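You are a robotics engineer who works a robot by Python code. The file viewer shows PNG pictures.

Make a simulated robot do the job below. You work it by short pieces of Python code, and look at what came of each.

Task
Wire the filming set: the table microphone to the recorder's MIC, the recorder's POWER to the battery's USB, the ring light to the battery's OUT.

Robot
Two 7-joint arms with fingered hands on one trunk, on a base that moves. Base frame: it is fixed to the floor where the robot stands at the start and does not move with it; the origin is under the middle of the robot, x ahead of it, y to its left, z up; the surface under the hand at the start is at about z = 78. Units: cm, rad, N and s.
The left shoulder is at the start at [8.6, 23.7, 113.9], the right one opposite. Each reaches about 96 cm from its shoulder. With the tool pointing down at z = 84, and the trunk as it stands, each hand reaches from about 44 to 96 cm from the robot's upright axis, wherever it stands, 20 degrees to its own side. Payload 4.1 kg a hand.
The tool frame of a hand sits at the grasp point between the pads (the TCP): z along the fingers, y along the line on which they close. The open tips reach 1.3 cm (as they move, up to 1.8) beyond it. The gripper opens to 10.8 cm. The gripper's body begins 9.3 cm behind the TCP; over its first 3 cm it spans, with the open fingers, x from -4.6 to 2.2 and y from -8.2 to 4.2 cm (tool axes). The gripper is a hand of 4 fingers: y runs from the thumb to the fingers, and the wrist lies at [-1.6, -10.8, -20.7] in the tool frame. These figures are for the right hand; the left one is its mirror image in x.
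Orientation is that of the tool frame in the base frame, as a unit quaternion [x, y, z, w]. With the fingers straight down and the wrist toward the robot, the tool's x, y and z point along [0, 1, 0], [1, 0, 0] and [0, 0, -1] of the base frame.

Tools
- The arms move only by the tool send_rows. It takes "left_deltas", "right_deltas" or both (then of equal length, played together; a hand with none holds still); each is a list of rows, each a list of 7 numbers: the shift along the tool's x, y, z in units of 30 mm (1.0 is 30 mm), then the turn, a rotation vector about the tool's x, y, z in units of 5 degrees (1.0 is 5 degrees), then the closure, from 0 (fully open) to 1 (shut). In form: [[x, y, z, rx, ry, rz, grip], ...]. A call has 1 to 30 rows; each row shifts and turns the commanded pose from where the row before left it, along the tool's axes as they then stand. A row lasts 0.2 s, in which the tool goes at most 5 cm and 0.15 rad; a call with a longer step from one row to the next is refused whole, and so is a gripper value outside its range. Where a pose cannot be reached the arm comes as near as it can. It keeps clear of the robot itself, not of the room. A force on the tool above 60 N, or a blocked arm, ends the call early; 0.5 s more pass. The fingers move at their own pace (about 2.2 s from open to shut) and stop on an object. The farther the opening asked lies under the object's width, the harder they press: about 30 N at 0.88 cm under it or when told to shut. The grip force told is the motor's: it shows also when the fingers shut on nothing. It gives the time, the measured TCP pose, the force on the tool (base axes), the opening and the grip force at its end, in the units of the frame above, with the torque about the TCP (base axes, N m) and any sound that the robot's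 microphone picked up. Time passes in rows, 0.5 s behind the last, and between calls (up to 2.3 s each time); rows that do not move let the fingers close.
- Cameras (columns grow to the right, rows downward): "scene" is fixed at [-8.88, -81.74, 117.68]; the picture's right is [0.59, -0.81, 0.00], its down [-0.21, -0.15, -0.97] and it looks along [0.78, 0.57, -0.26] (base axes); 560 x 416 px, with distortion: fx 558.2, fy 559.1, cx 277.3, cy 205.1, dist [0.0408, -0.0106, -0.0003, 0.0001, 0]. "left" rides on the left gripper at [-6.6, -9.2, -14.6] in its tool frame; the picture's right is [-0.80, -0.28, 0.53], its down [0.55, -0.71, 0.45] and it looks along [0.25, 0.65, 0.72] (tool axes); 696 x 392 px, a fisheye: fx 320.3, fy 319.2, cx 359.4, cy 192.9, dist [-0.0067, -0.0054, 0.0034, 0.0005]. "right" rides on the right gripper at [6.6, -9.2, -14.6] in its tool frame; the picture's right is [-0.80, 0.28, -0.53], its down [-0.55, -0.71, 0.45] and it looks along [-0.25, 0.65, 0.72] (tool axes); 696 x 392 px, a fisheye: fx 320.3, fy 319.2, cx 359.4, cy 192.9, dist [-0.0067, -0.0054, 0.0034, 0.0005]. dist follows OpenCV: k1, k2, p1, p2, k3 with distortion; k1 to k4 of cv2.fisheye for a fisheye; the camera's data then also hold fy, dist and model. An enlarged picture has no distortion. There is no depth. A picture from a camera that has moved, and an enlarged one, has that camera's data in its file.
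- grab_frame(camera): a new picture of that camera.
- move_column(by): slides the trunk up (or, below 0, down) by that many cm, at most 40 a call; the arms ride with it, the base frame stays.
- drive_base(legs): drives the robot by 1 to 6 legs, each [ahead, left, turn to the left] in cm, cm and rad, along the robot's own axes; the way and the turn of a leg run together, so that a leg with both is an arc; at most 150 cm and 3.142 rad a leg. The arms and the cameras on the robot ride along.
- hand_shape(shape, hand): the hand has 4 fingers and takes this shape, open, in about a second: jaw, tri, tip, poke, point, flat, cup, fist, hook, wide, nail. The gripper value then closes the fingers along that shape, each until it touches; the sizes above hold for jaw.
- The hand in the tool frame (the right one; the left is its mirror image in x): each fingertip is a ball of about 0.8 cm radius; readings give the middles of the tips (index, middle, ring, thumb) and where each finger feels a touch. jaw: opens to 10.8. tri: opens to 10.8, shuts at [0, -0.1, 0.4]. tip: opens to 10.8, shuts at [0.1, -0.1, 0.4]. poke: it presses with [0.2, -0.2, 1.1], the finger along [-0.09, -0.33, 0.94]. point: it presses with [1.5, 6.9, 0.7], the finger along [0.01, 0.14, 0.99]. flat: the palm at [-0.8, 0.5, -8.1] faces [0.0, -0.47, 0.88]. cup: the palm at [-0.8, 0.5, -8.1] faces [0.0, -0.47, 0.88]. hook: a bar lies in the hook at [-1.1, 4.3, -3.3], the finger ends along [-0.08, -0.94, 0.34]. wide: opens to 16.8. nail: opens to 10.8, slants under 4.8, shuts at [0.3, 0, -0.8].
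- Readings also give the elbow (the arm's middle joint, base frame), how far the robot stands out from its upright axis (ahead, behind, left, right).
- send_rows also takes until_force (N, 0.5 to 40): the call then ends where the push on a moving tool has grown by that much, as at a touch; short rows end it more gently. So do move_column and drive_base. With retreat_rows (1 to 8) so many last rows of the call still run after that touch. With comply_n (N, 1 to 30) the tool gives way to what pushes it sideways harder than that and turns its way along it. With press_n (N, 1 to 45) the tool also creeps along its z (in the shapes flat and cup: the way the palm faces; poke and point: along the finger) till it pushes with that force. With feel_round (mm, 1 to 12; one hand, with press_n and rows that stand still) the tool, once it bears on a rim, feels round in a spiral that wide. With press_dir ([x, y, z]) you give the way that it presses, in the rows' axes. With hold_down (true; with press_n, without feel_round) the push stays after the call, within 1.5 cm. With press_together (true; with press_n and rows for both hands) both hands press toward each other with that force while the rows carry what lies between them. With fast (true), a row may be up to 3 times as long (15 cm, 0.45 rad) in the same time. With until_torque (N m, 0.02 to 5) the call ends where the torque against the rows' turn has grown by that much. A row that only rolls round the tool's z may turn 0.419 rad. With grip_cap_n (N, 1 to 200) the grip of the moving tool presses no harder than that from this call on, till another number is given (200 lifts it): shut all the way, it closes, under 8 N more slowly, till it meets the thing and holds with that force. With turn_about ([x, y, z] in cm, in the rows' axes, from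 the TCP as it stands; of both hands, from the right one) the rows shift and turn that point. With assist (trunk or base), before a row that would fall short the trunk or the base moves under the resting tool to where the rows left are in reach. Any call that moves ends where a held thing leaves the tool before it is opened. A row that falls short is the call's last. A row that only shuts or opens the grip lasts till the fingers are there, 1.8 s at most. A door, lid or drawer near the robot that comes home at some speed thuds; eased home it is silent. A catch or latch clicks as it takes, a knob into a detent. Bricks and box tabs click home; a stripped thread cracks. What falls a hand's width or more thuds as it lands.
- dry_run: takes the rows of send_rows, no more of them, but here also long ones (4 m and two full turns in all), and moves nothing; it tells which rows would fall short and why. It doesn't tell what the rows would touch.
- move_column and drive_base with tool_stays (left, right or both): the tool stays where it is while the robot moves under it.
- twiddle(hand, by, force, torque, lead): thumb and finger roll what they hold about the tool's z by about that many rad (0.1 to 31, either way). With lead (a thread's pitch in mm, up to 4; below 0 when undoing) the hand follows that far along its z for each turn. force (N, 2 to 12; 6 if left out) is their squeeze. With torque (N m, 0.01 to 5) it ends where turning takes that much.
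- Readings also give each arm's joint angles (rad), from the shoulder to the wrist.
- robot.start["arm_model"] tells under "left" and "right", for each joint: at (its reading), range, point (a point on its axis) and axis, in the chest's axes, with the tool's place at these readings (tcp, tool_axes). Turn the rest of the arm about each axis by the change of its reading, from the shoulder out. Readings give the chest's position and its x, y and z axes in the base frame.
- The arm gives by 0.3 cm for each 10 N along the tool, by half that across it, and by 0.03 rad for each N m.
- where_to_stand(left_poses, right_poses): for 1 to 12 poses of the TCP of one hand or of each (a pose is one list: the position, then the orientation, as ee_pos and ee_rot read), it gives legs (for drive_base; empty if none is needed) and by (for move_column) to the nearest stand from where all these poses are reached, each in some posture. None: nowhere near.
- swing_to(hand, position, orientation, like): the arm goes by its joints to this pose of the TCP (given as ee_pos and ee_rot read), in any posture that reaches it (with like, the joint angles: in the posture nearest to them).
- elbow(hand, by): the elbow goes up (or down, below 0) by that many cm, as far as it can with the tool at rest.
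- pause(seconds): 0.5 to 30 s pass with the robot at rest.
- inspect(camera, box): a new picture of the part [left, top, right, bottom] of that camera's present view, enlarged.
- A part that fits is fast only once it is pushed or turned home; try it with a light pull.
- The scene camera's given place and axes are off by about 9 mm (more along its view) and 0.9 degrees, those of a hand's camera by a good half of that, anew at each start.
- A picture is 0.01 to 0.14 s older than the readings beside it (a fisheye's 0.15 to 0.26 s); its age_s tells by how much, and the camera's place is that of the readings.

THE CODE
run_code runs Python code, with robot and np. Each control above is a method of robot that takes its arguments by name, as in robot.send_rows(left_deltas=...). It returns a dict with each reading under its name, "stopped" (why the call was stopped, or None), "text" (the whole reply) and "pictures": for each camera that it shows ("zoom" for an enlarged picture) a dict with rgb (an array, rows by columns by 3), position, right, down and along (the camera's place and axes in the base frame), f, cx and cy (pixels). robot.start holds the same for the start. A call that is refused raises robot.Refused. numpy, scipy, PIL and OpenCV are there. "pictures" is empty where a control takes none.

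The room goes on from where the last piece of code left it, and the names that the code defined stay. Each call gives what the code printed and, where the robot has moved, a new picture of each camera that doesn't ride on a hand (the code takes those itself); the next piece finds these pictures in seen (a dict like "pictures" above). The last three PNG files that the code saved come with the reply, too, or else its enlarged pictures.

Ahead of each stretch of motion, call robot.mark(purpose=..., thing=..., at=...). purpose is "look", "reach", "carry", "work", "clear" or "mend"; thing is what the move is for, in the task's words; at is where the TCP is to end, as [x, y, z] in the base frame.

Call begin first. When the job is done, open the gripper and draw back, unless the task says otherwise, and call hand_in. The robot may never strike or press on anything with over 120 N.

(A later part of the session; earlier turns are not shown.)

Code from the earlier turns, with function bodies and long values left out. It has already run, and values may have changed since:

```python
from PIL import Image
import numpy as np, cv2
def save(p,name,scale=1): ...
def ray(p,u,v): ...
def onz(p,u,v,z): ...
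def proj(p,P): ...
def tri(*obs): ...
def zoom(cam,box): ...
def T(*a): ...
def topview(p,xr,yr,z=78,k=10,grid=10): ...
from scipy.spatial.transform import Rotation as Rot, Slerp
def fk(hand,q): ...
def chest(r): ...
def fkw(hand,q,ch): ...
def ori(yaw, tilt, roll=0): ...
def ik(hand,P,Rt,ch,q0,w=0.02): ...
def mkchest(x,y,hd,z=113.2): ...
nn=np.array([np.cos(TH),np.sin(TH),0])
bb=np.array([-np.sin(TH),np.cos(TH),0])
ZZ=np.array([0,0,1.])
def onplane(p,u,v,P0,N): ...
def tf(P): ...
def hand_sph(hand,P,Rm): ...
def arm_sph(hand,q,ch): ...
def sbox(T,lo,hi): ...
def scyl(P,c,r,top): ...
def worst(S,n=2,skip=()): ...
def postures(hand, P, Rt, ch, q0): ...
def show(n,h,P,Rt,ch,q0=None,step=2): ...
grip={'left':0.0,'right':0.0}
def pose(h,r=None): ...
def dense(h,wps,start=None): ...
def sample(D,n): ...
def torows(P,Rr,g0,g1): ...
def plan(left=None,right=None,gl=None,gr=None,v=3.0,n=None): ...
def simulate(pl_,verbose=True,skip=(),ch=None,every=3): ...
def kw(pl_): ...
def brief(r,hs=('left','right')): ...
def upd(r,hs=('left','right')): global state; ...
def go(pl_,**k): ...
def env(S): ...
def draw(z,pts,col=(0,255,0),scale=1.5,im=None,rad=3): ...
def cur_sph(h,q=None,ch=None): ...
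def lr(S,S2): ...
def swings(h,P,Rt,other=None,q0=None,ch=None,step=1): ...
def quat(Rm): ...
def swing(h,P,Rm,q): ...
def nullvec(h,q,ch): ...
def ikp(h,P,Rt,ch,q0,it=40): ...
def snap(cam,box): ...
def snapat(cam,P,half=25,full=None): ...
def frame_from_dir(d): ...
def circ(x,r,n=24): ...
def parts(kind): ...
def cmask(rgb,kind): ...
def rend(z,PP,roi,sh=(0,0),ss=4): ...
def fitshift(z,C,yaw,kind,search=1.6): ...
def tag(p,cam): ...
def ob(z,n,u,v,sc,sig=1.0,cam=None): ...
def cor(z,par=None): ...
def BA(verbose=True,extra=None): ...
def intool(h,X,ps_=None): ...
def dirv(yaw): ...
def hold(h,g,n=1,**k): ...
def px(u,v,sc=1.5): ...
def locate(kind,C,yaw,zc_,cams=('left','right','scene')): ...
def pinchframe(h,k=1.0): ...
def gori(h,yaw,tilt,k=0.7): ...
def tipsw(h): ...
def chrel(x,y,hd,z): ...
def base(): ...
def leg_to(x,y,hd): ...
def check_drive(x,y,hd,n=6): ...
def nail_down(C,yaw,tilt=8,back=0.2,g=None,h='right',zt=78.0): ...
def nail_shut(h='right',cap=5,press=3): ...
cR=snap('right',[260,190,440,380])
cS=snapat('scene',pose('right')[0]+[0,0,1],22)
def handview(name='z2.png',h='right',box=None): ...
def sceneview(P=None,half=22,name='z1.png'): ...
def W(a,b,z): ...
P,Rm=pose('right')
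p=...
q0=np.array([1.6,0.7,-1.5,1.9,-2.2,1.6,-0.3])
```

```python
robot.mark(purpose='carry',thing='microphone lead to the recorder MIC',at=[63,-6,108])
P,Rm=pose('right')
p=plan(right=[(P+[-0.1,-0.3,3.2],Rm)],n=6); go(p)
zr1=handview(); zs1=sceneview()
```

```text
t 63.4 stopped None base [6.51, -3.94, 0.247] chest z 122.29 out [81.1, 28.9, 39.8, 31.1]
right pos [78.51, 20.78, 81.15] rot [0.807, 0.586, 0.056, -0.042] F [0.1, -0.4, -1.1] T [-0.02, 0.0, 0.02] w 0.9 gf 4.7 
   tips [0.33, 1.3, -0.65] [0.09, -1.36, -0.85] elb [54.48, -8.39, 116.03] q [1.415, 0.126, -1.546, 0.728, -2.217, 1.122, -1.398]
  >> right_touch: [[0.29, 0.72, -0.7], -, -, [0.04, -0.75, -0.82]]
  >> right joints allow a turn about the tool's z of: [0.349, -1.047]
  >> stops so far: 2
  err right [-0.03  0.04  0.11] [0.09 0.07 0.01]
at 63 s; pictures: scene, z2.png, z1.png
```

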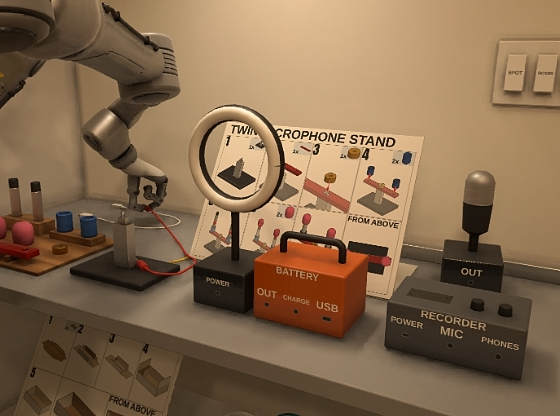

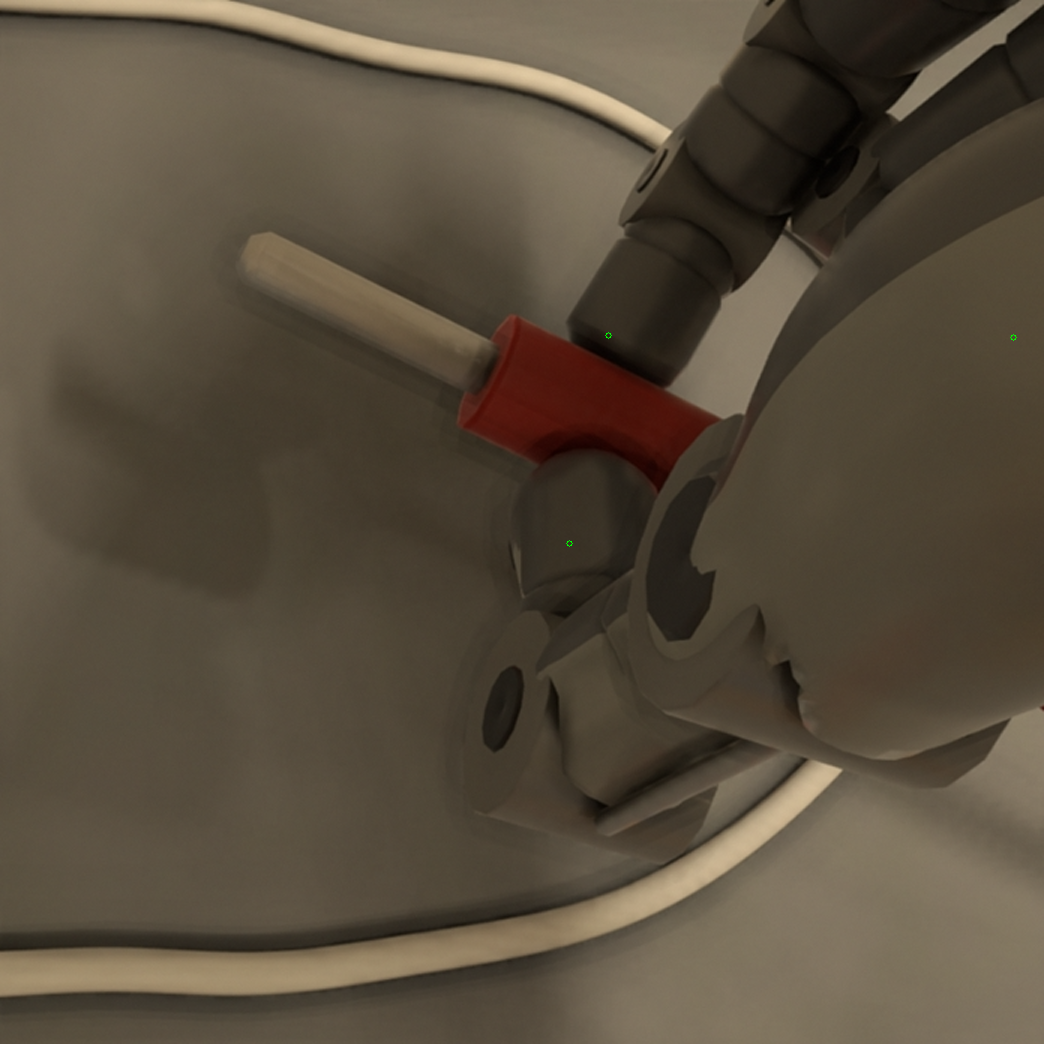

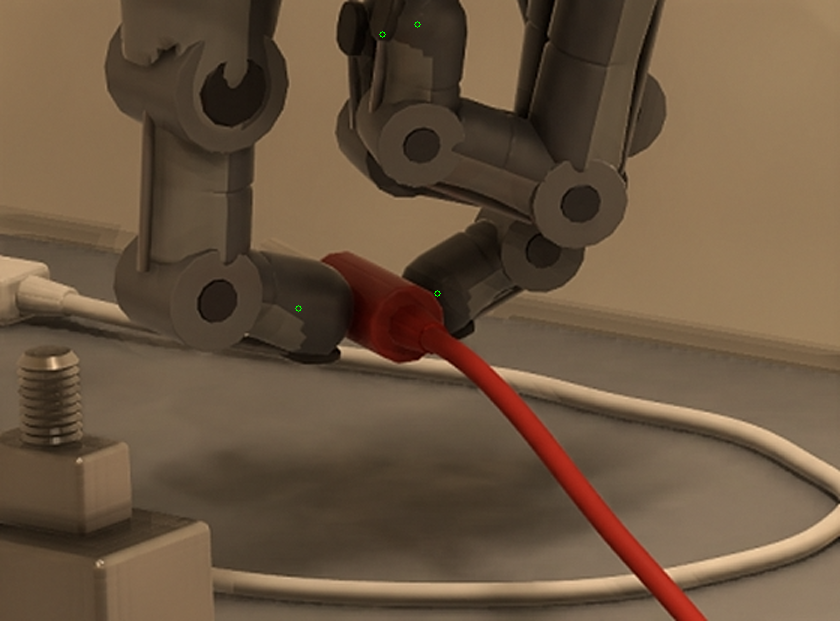

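```python
p=plan(right=[([73,11,89],ori(64,8)),([66,0,99],ori(50,8)),([63.5,-6,107],ori(40,8))],v=3); simulate(p,every=3); print(robot.dry_run(**kw(p))['text'][:100])
go(p)
upd(robot.move_column(by=14),('right',))
zr2=handview(); zs2=snap('scene',[60,20,260,300]); save(zs2,'z1.png',2)
```

```text
0  r [79. 21. 81.] e0.0 elb[ 54.  -8. 115.] [(3.6, 'table', 0), (5.0, 'ring', 22)] LR 9.7
3  r [76. 16. 85.] e0.0 elb[ 57. -13. 119.] [(3.7, 'ring', 22), (7.2, 'table', 0)] LR 8.4
6  r [72. 10. 90.] e0.0 elb[ 59. -19. 124.] [(5.7, 'ring', 22), (7.7, 'card', 8)] LR 5.1
9  r [68.  4. 95.] e0.0 elb[ 59. -24. 127.] [(5.9, 'card', 1), (9.0, 'ring', 22)] LR 5.3
12  r [ 65.  -2. 101.] e0.0 elb[ 58. -29. 131.] [(8.5, 'card', 0), (10.6, 'ring', 8)] LR 6.9
15  r [ 64.  -6. 106.] e0.0 elb[ 57. -32. 135.] [(7.9, 'ring', 7), (13.1, 'card', 0)] LR 10.2
16  r [ 64.  -6. 107.] e0.0 elb[ 57. -33. 135.] [(7.7, 'ring', 7), (13.6, 'card', 0)] LR 10.8
q end {'right': array([ 1.71,  0.91, -1.46,  1.95, -1.83,  1.84, -0.64])}
every row is in reach
right fingertips at the last pose, as now bent (base frame): [[64.6, -7.0, 107
t 67.6 stopped None base [6.51, -3.94, 0.247] chest z 122.17 out [71.7, 28.9, 39.7, 46.6]
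right pos [63.62, -6.03, 107.21] rot [0.936, 0.344, 0.066, -0.024] F [-0.1, -0.3, 0.4] T [0.01, -0.02, 0.0] w 0.9 gf 4.5 
   tips [0.33, 1.3, -0.65] [0.09, -1.36, -0.85] elb [56.11, -32.24, 137.63] q [1.808, 0.908, -1.581, 1.96, -1.778, 1.759, -0.618]
  >> right_touch: [[0.26, 0.65, -0.65], -, -, [0.17, -0.72, -0.72]]
  >> right joints allow a turn about the tool's z of: [4.189, -1.745]
  >> stops so far: 2
  err right [ 0.12 -0.03  0.21] [ 0.02 -0.06  0.36]
t 69.9 stopped None base [6.5, -3.94, 0.247] chest z 136.21 out [71.8, 28.9, 39.7, 46.5]
right pos [63.73, -6.04, 121.01] rot [0.936, 0.346, 0.066, -0.024] F [0.2, 0.1, 0.0] T [-0.02, -0.02, 0.03] w 1.03 gf 5.0 
   tips [0.29, 1.22, -0.79] [0.09, -1.36, -0.85] elb [55.76, -31.98, 152.29] q [1.815, 0.906, -1.593, 1.962, -1.775, 1.751, -0.613]
  >> right_touch: [[0.28, 0.72, -0.79], -, -, [0.17, -0.7, -0.67]]
  >> stops so far: 2
at 70 s; pictures: scene, z2.png, z1.png
```

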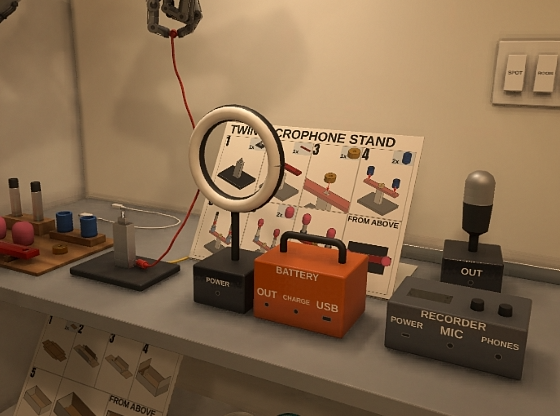

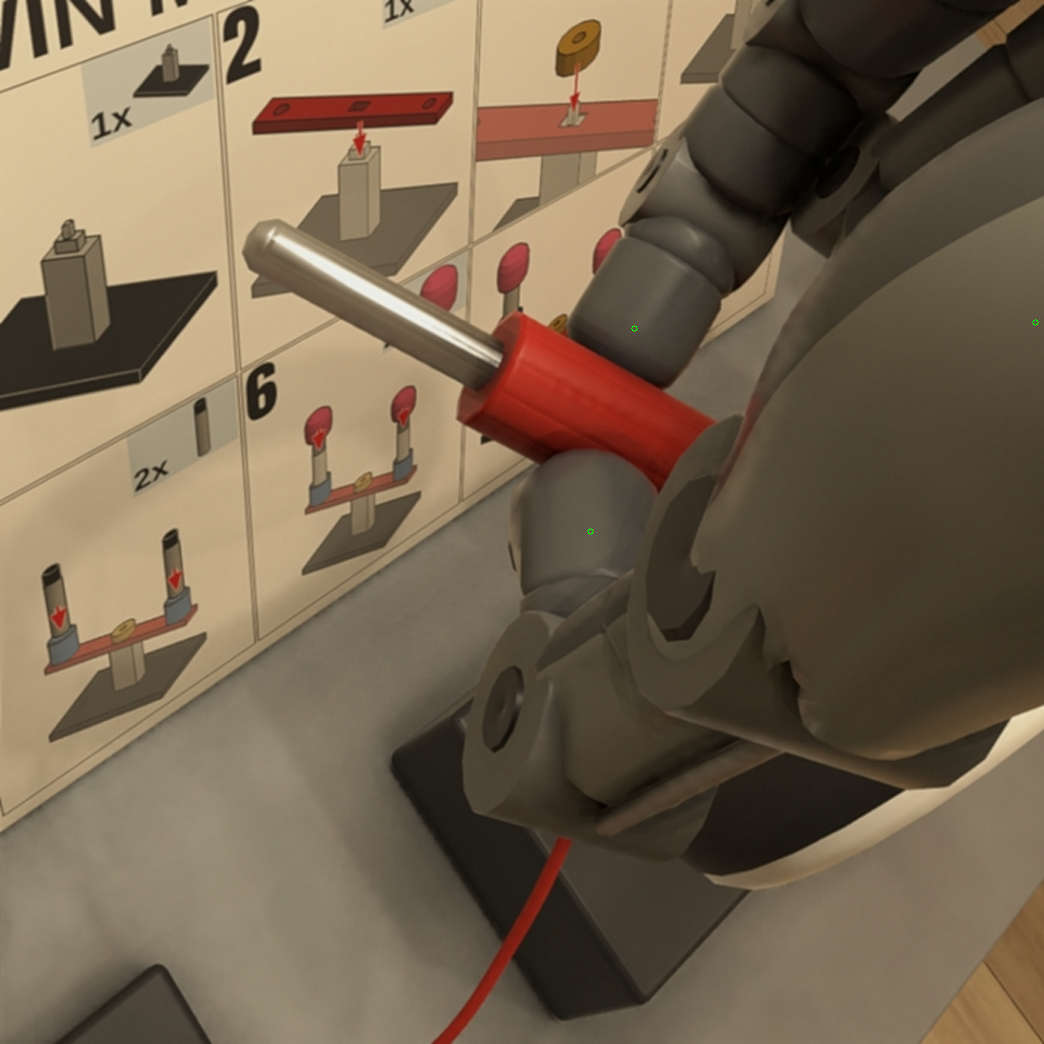

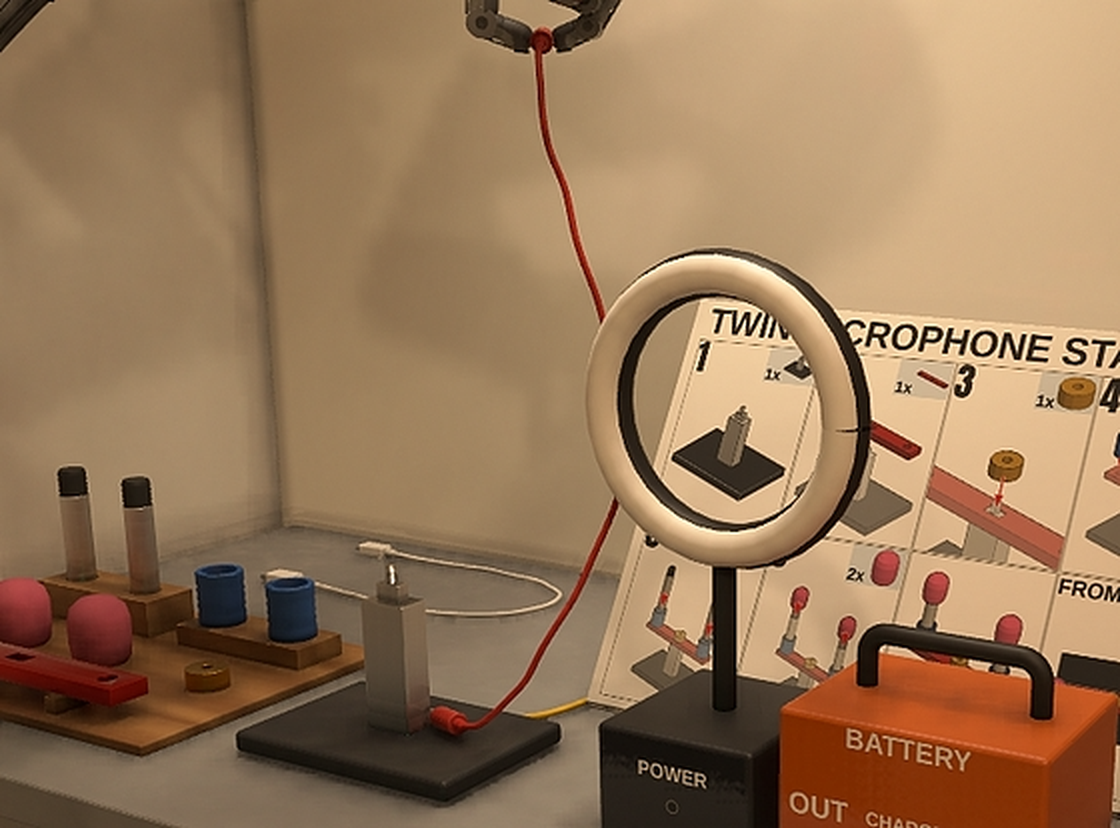

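```python
Rf=tag(robot.grab_frame(camera='right')['pictures']['right'],'right'); save(Rf,'r0.png',2)
Lf=tag(robot.grab_frame(camera='left')['pictures']['left'],'left'); save(Lf,'l0.png',2)
zz=snap('right',[200,280,400,392]); save(zz,'z1.png',1.4)
```

```text
at 70 s; pictures: r0.png, l0.png, z1.png
```

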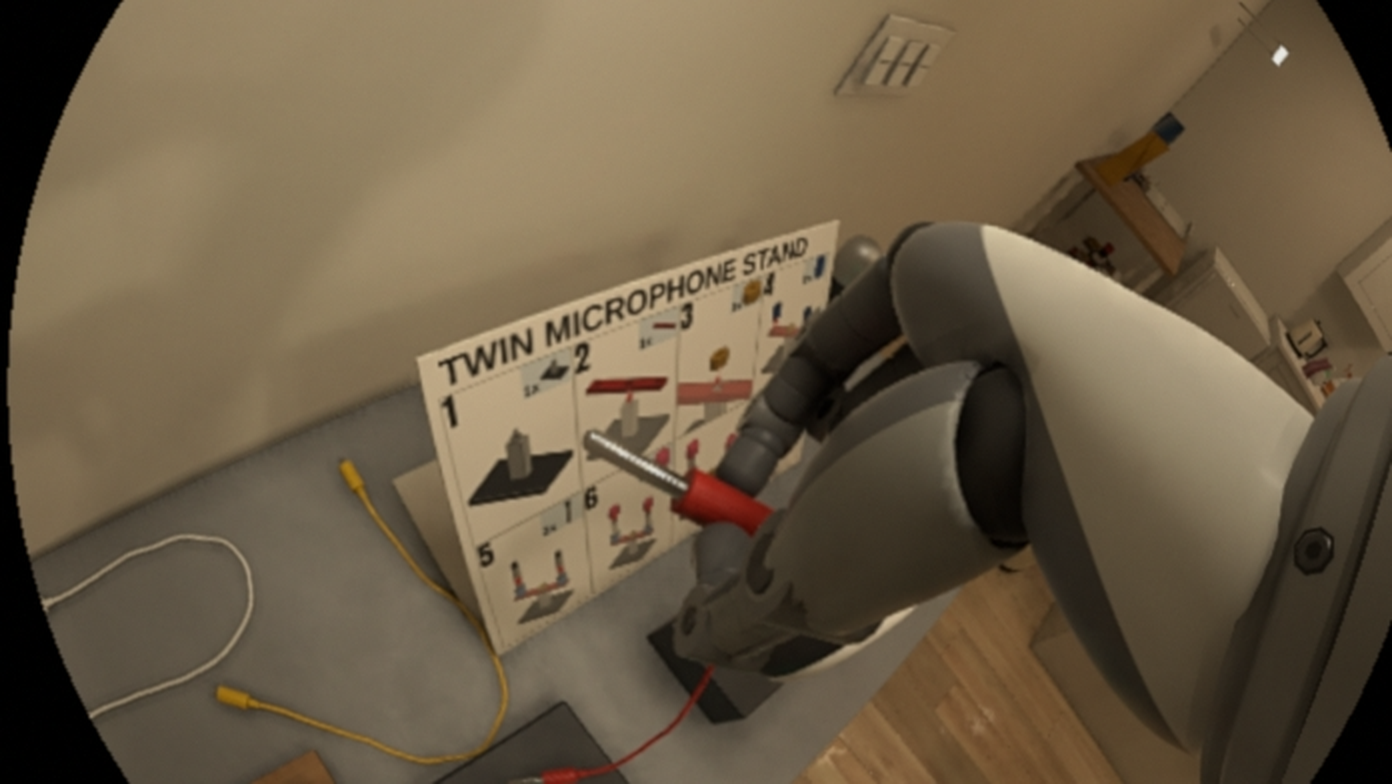

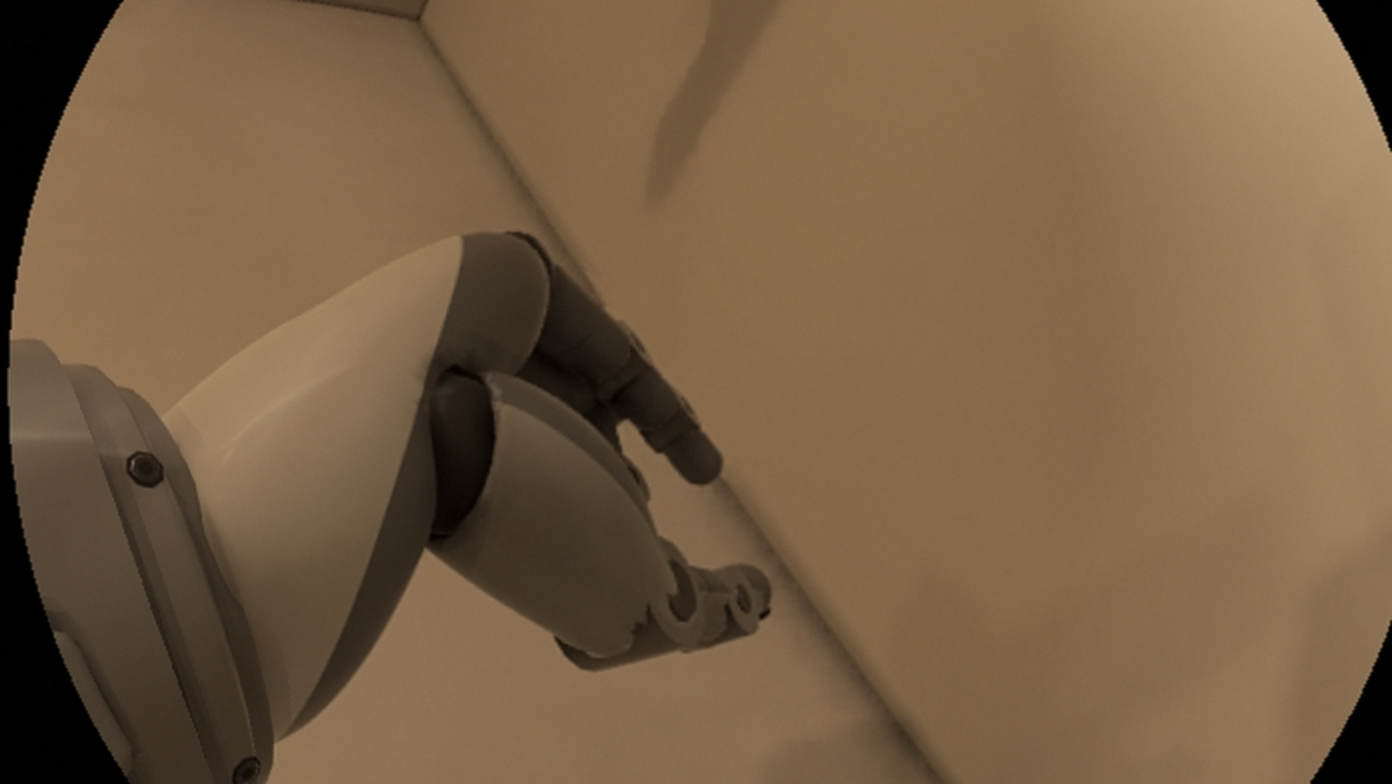

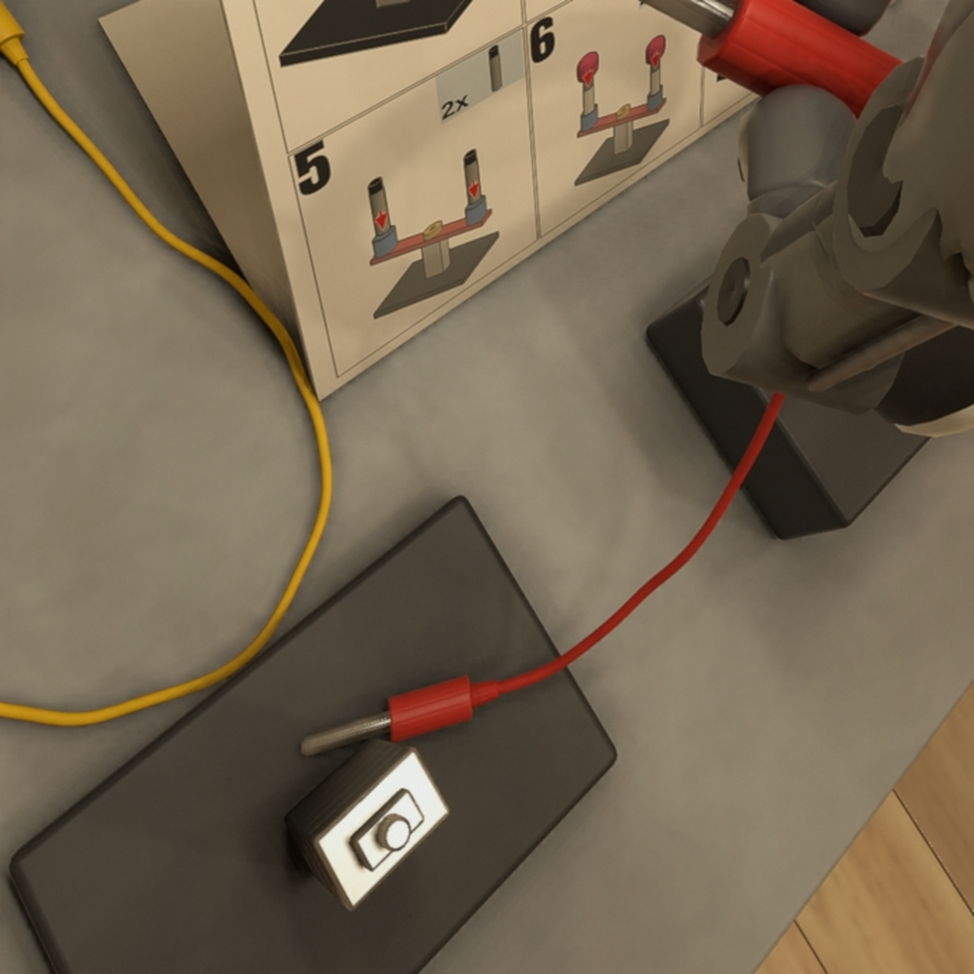

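```python
Rc=cor(Rf)
print([tf(onz(Rc,u/2,v/2,0)) for u,v in [(1032,648),(1055,603),(1130,780),(1000,570)]])
zq=snap('right',[480,270,640,392]); save(zq,'z1.png',1.4)
def curve3d(za,pa,zb_,pb):
    pb=np.array(pb,float); t=np.linspace(0,len(pb)-1,200); B=np.c_[np.interp(t,range(len(pb)),pb[:,0]),np.interp(t,range(len(pb)),pb[:,1])]
    for u,v in pa:
        c=[tri((za,u,v),(zb_,*b)) for b in B]; X,e=min(c,key=lambda x:x[1][0]); print(tf(X),e[0])
curve3d(cor(zz),[px(u,v,1.4) for u,v in [(430,707),(560,662),(680,563),(740,480),(778,397)]],cor(zs2),[px(u,v,2) for u,v in [(435,715),(470,726),(520,688),(560,615),(612,505),(618,420),(602,320),(575,235),(565,185),(543,120),(538,60)]])
```

```text
[array([ -27.64, -160.1 ,    0.  ]), array([ -26.78, -184.29,    0.  ]), array([-102.75, -162.96,    0.  ]), array([  -0.15, -170.2 ,    0.  ])]
[ 53.59 -13.81  80.43] 0.02
[ 51.86 -17.89  82.17] 0.02
[ 52.22 -21.95  86.83] 0.01
[ 53.65 -23.75  91.39] 0.04
[ 55.35 -24.88  95.18] 0.02
at 70 s; pictures: z1.png
```

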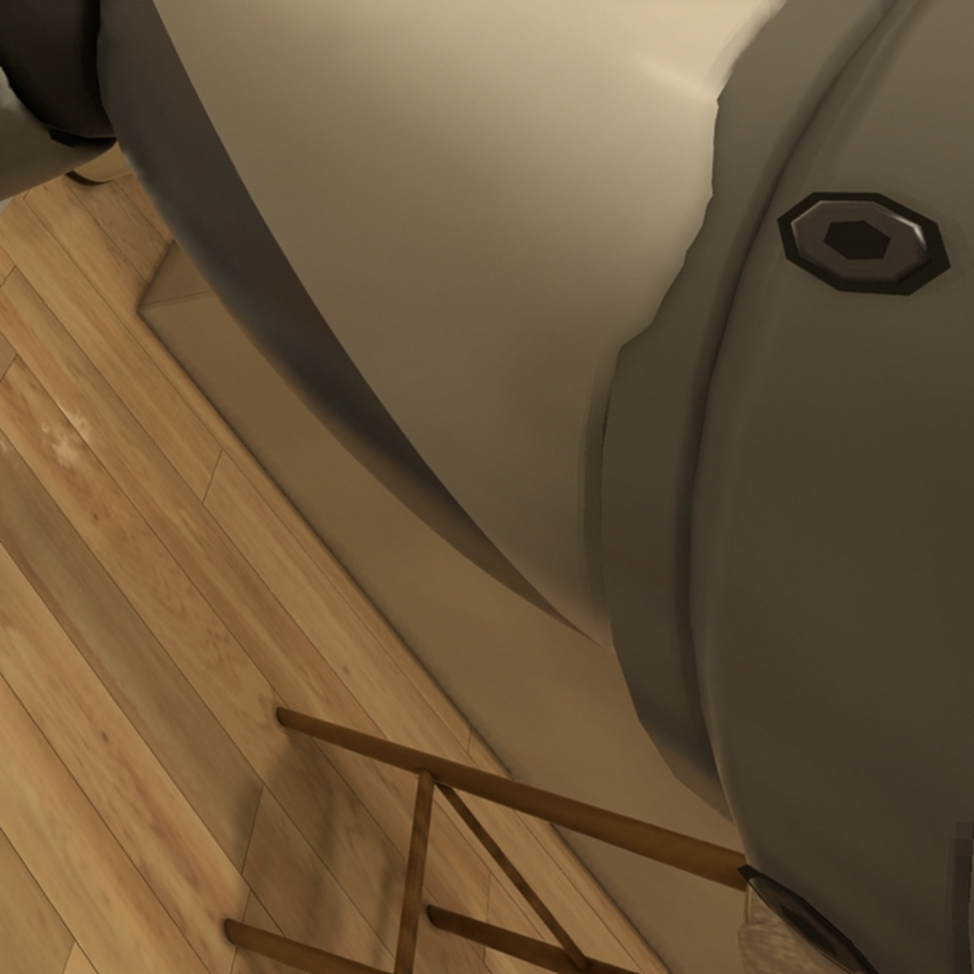

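```python
def legs_to(*stands):
    b=base().copy(); out=[]
    for (a_,b_,hd) in stands:
        X=W(a_,b_,0); th=np.radians(hd)-b[2]; d=Rot.from_euler('z',-b[2]).apply([X[0]-b[0],X[1]-b[1],0])[:2]
        if abs(th)>1e-4:
            V=np.array([[np.sin(th),-(1-np.cos(th))],[1-np.cos(th),np.sin(th)]])/th; d=np.linalg.solve(V,d)
        out.append([float(d[0]),float(d[1]),float(th)]); b=np.array([X[0],X[1],np.radians(hd)])
    return out
robot.mark(purpose='carry',thing='microphone lead to the recorder MIC',at=[float(x) for x in W(47,-30,125)])
upd(robot.move_column(by=4),())
X=W(-8,-3,0); check_drive(X[0],X[1],9,3)
upd(robot.drive_base(legs=legs_to((-8,-3,9),(-8,-13,9))),('right',))
print(tf(pose('right')[0]))
zr2=handview(); zs2=snap('scene',[40,0,280,330]); save(zs2,'z1.png',2)
```

```text
t 71.1 stopped None base [6.5, -3.94, 0.247] chest z 140.07 out [71.8, 28.9, 39.7, 46.6]
  >> right_touch: [[0.3, 0.73, -0.82], -, -, [0.17, -0.65, -0.73]]
  >> stops so far: 2
0.0 L [(3.6, 'lwall', 22)] R [(20.5, 'ring', 7)] [ 63.3  -5.8 125.5]
0.5 L [(4.1, 'lwall', 22)] R [(18.3, 'ring', 0)] [ 56.2  -8.5 125.5]
1.0 L [(4.6, 'lwall', 22)] R [(18.3, 'ring', 0)] [ 48.9 -11.2 125.5]
t 73.9 stopped None base [-6.52, -14.36, 0.157] chest z 140.07 out [71.7, 28.9, 39.7, 46.6]
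right pos [50.54, -21.62, 125.02] rot [0.951, 0.3, 0.067, -0.02] F [-0.2, 0.5, -0.5] T [0.02, 0.02, 0.01] w 1.02 gf 5.5 
   tips [0.32, 1.3, -0.84] [0.09, -1.36, -0.85] elb [40.57, -46.66, 156.04] q [1.813, 0.906, -1.588, 1.957, -1.77, 1.761, -0.613]
  >> right_touch: [[0.32, 0.7, -0.81], -, -, [0.15, -0.67, -0.76]]
  >> stops so far: 2
[ 46.54 -29.26 125.02]
at 75 s; pictures: scene, z2.png, z1.png
```

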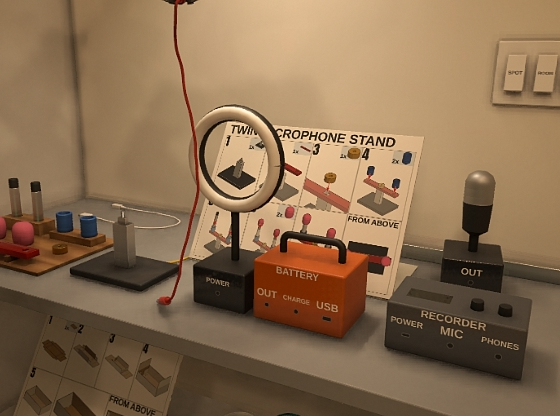

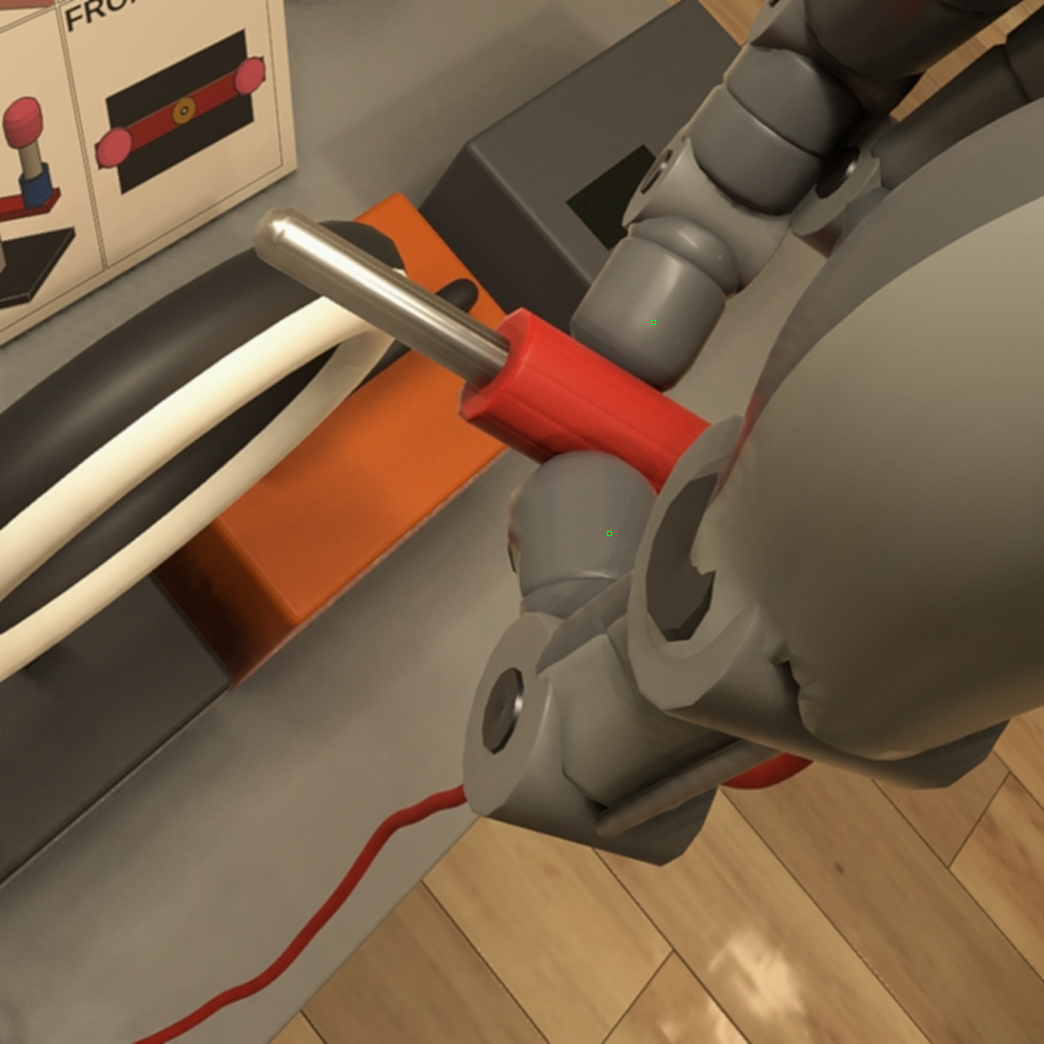

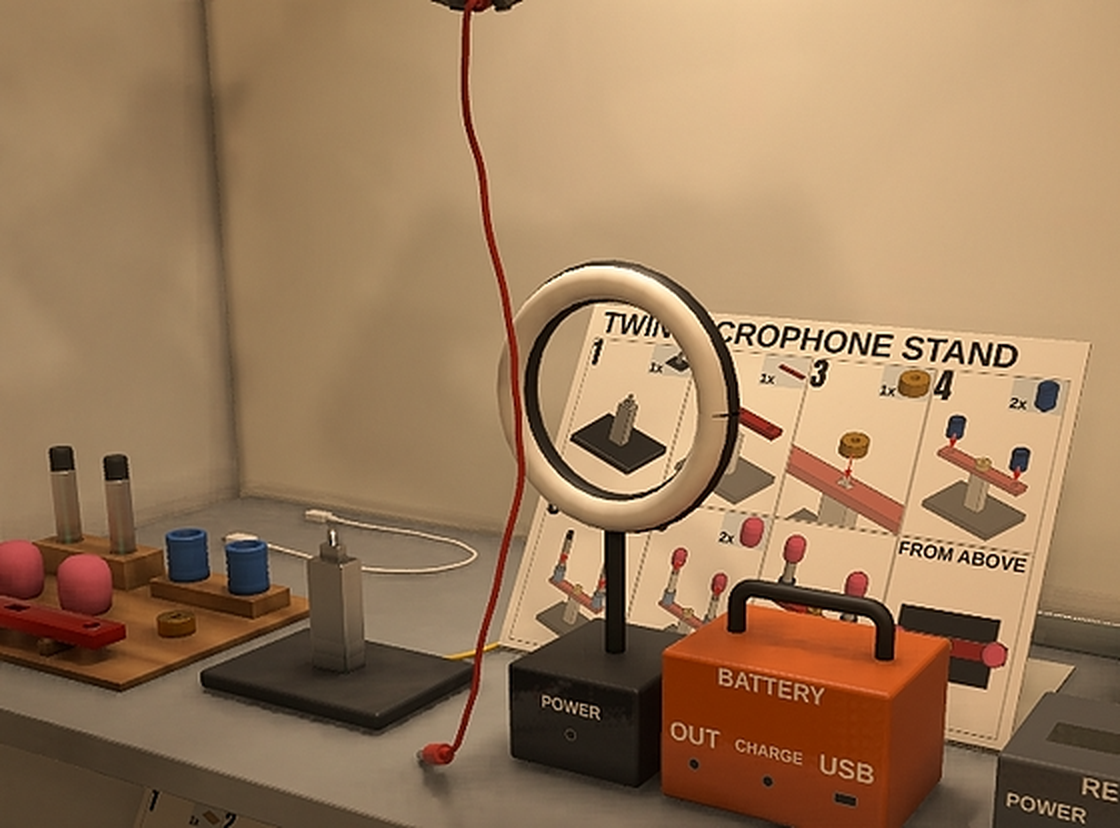

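```python
robot.mark(purpose='carry',thing='microphone lead to the recorder MIC',at=[float(x) for x in W(41,-70,84)])
upd(robot.move_column(by=-9),())
upd(robot.drive_base(legs=legs_to((-8,-34,9))),('right',))
print(tf(pose('right')[0]))
zr2=handview(); zs2=snap('scene',[130,40,400,360]); save(zs2,'z1.png',2)
Rf=tag(robot.grab_frame(camera='right')['pictures']['right'],'right'); save(Rf,'r0.png',2)
```

```text
t 76.5 stopped None base [-6.52, -14.33, 0.157] chest z 131.18 out [71.6, 28.9, 39.7, 46.5]
  >> right_touch: [[0.1, 0.69, -0.71], -, -, [0.18, -0.72, -0.73]]
  >> stops so far: 2
t 78.8 stopped None base [-2.45, -36.02, 0.154] chest z 131.08 out [71.7, 28.9, 39.7, 46.5]
right pos [54.4, -42.69, 115.94] rot [0.951, 0.3, 0.067, -0.02] F [0.6, -0.1, -0.7] T [-0.01, -0.03, 0.01] w 1.02 gf 5.2 
   tips [0.32, 1.3, -0.84] [0.09, -1.36, -0.85] elb [44.51, -68.07, 147.07] q [1.813, 0.906, -1.588, 1.957, -1.77, 1.761, -0.613]
  >> right_touch: [[0.21, 0.69, -0.76], -, -, [0.13, -0.76, -0.64]]
  >> stops so far: 2
[ 47.05 -50.67 115.94]
at 80 s; pictures: scene, z2.png, z1.png, r0.png
```

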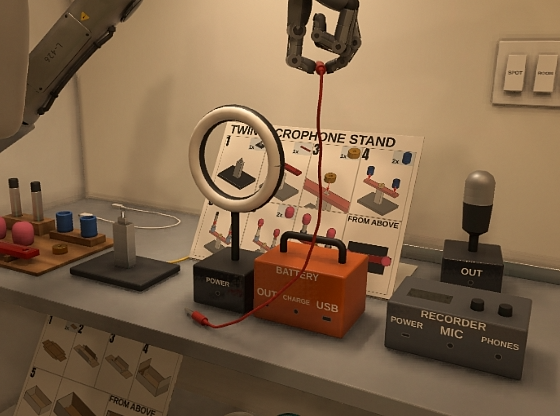

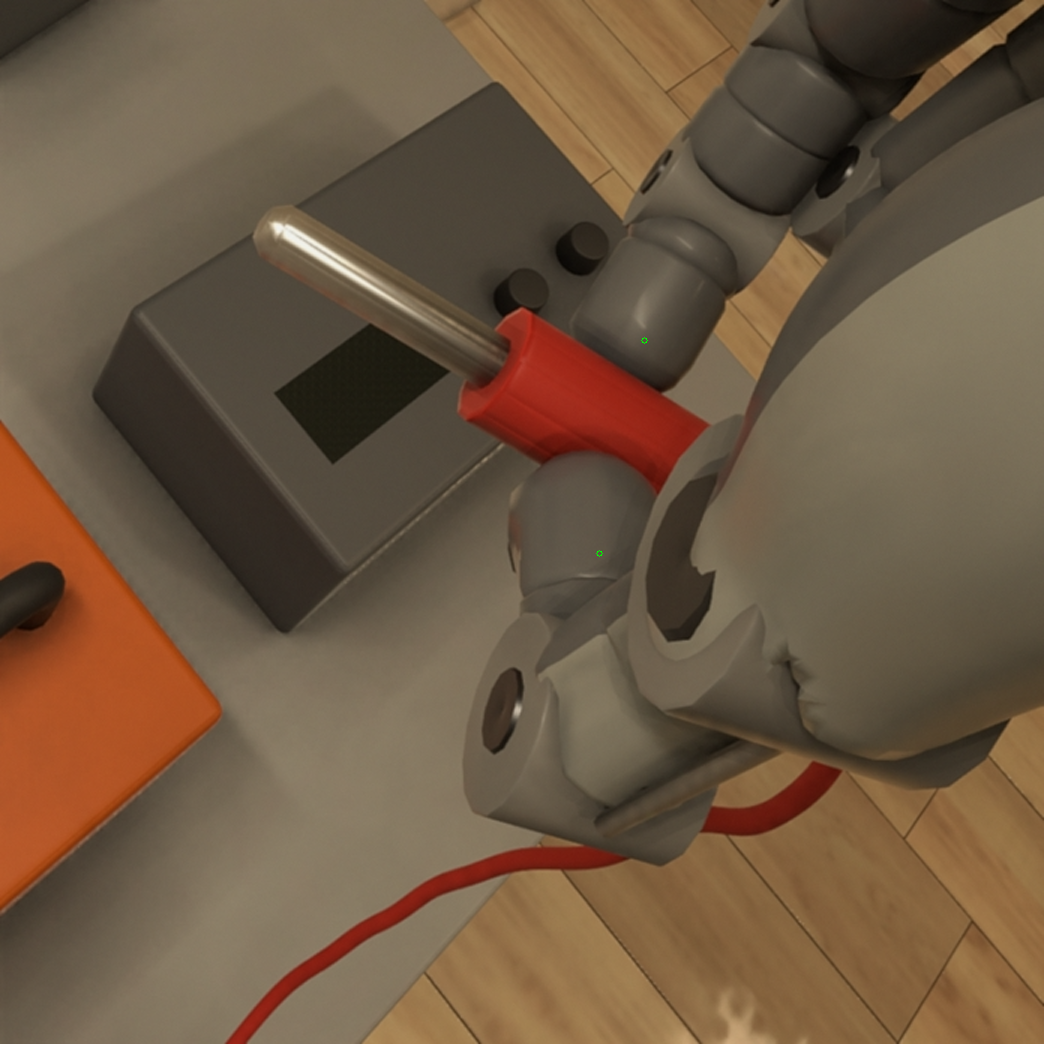

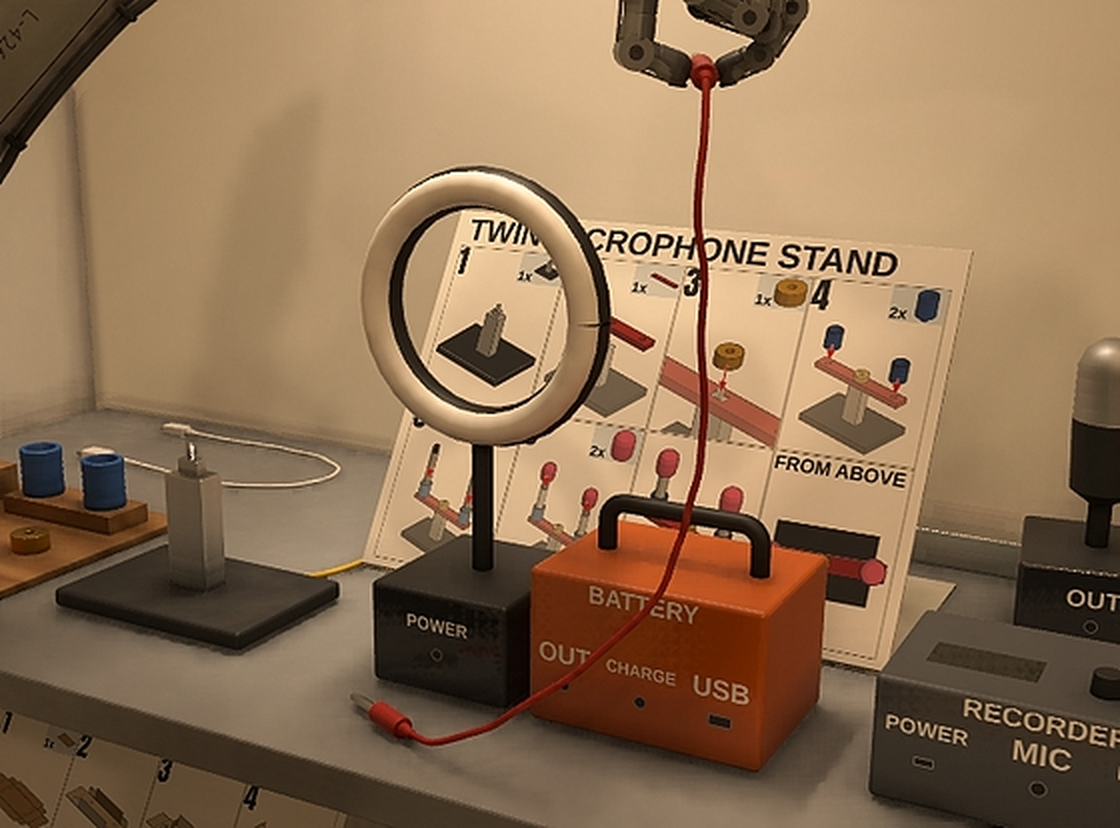

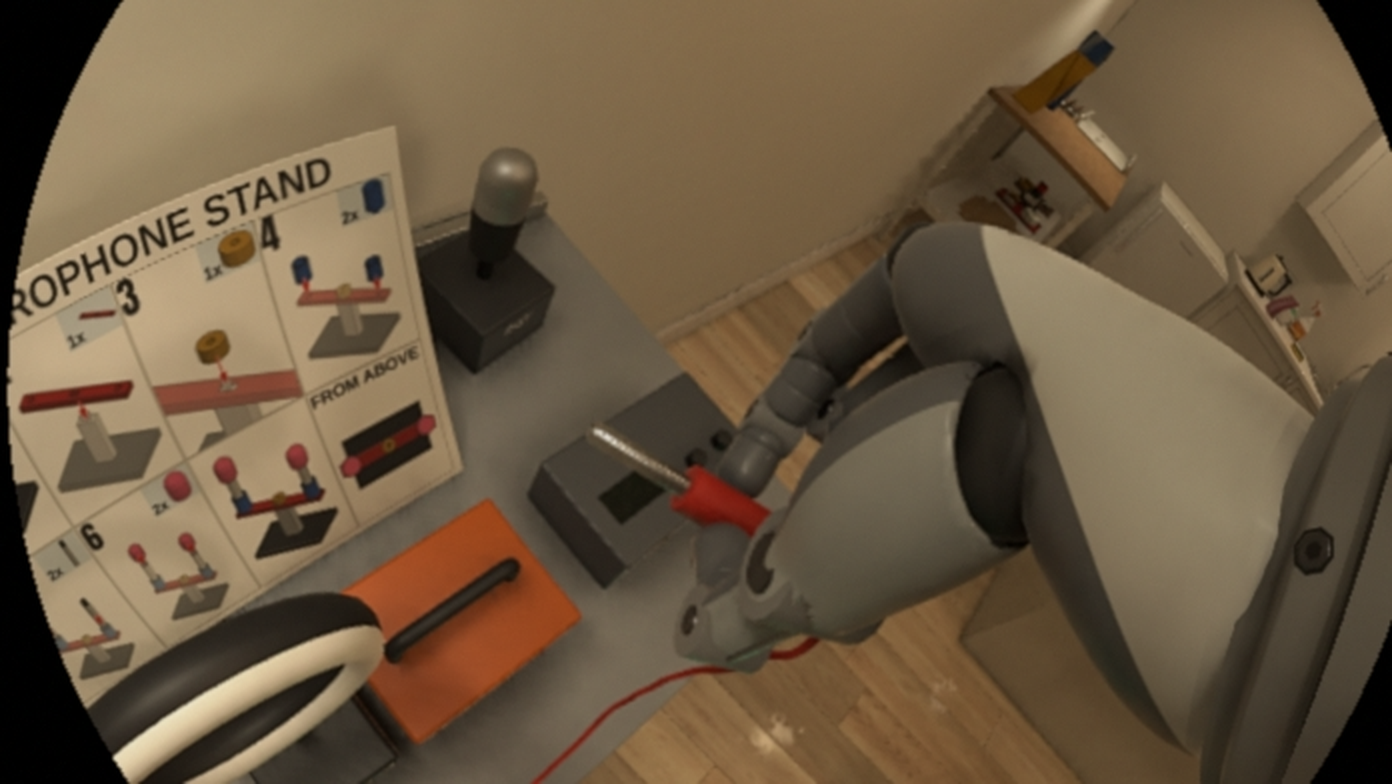

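```python
hA=zr2; hS=snapat('scene',pose('right')[0]+[0,0,0.5],15); hP=pose('right')
dR1=snap('right',[195,90,295,195]); dR2=snap('right',[215,180,375,330]); dS1=snap('scene',[430,230,520,300]); dS2=snap('scene',[380,270,540,390])
save(dR1,'z1.png',1.5); save(dR2,'z2.png',1.5); save(hS,'z3.png',1.5)
```

```text
at 80 s; pictures: z1.png, z2.png, z3.png
```

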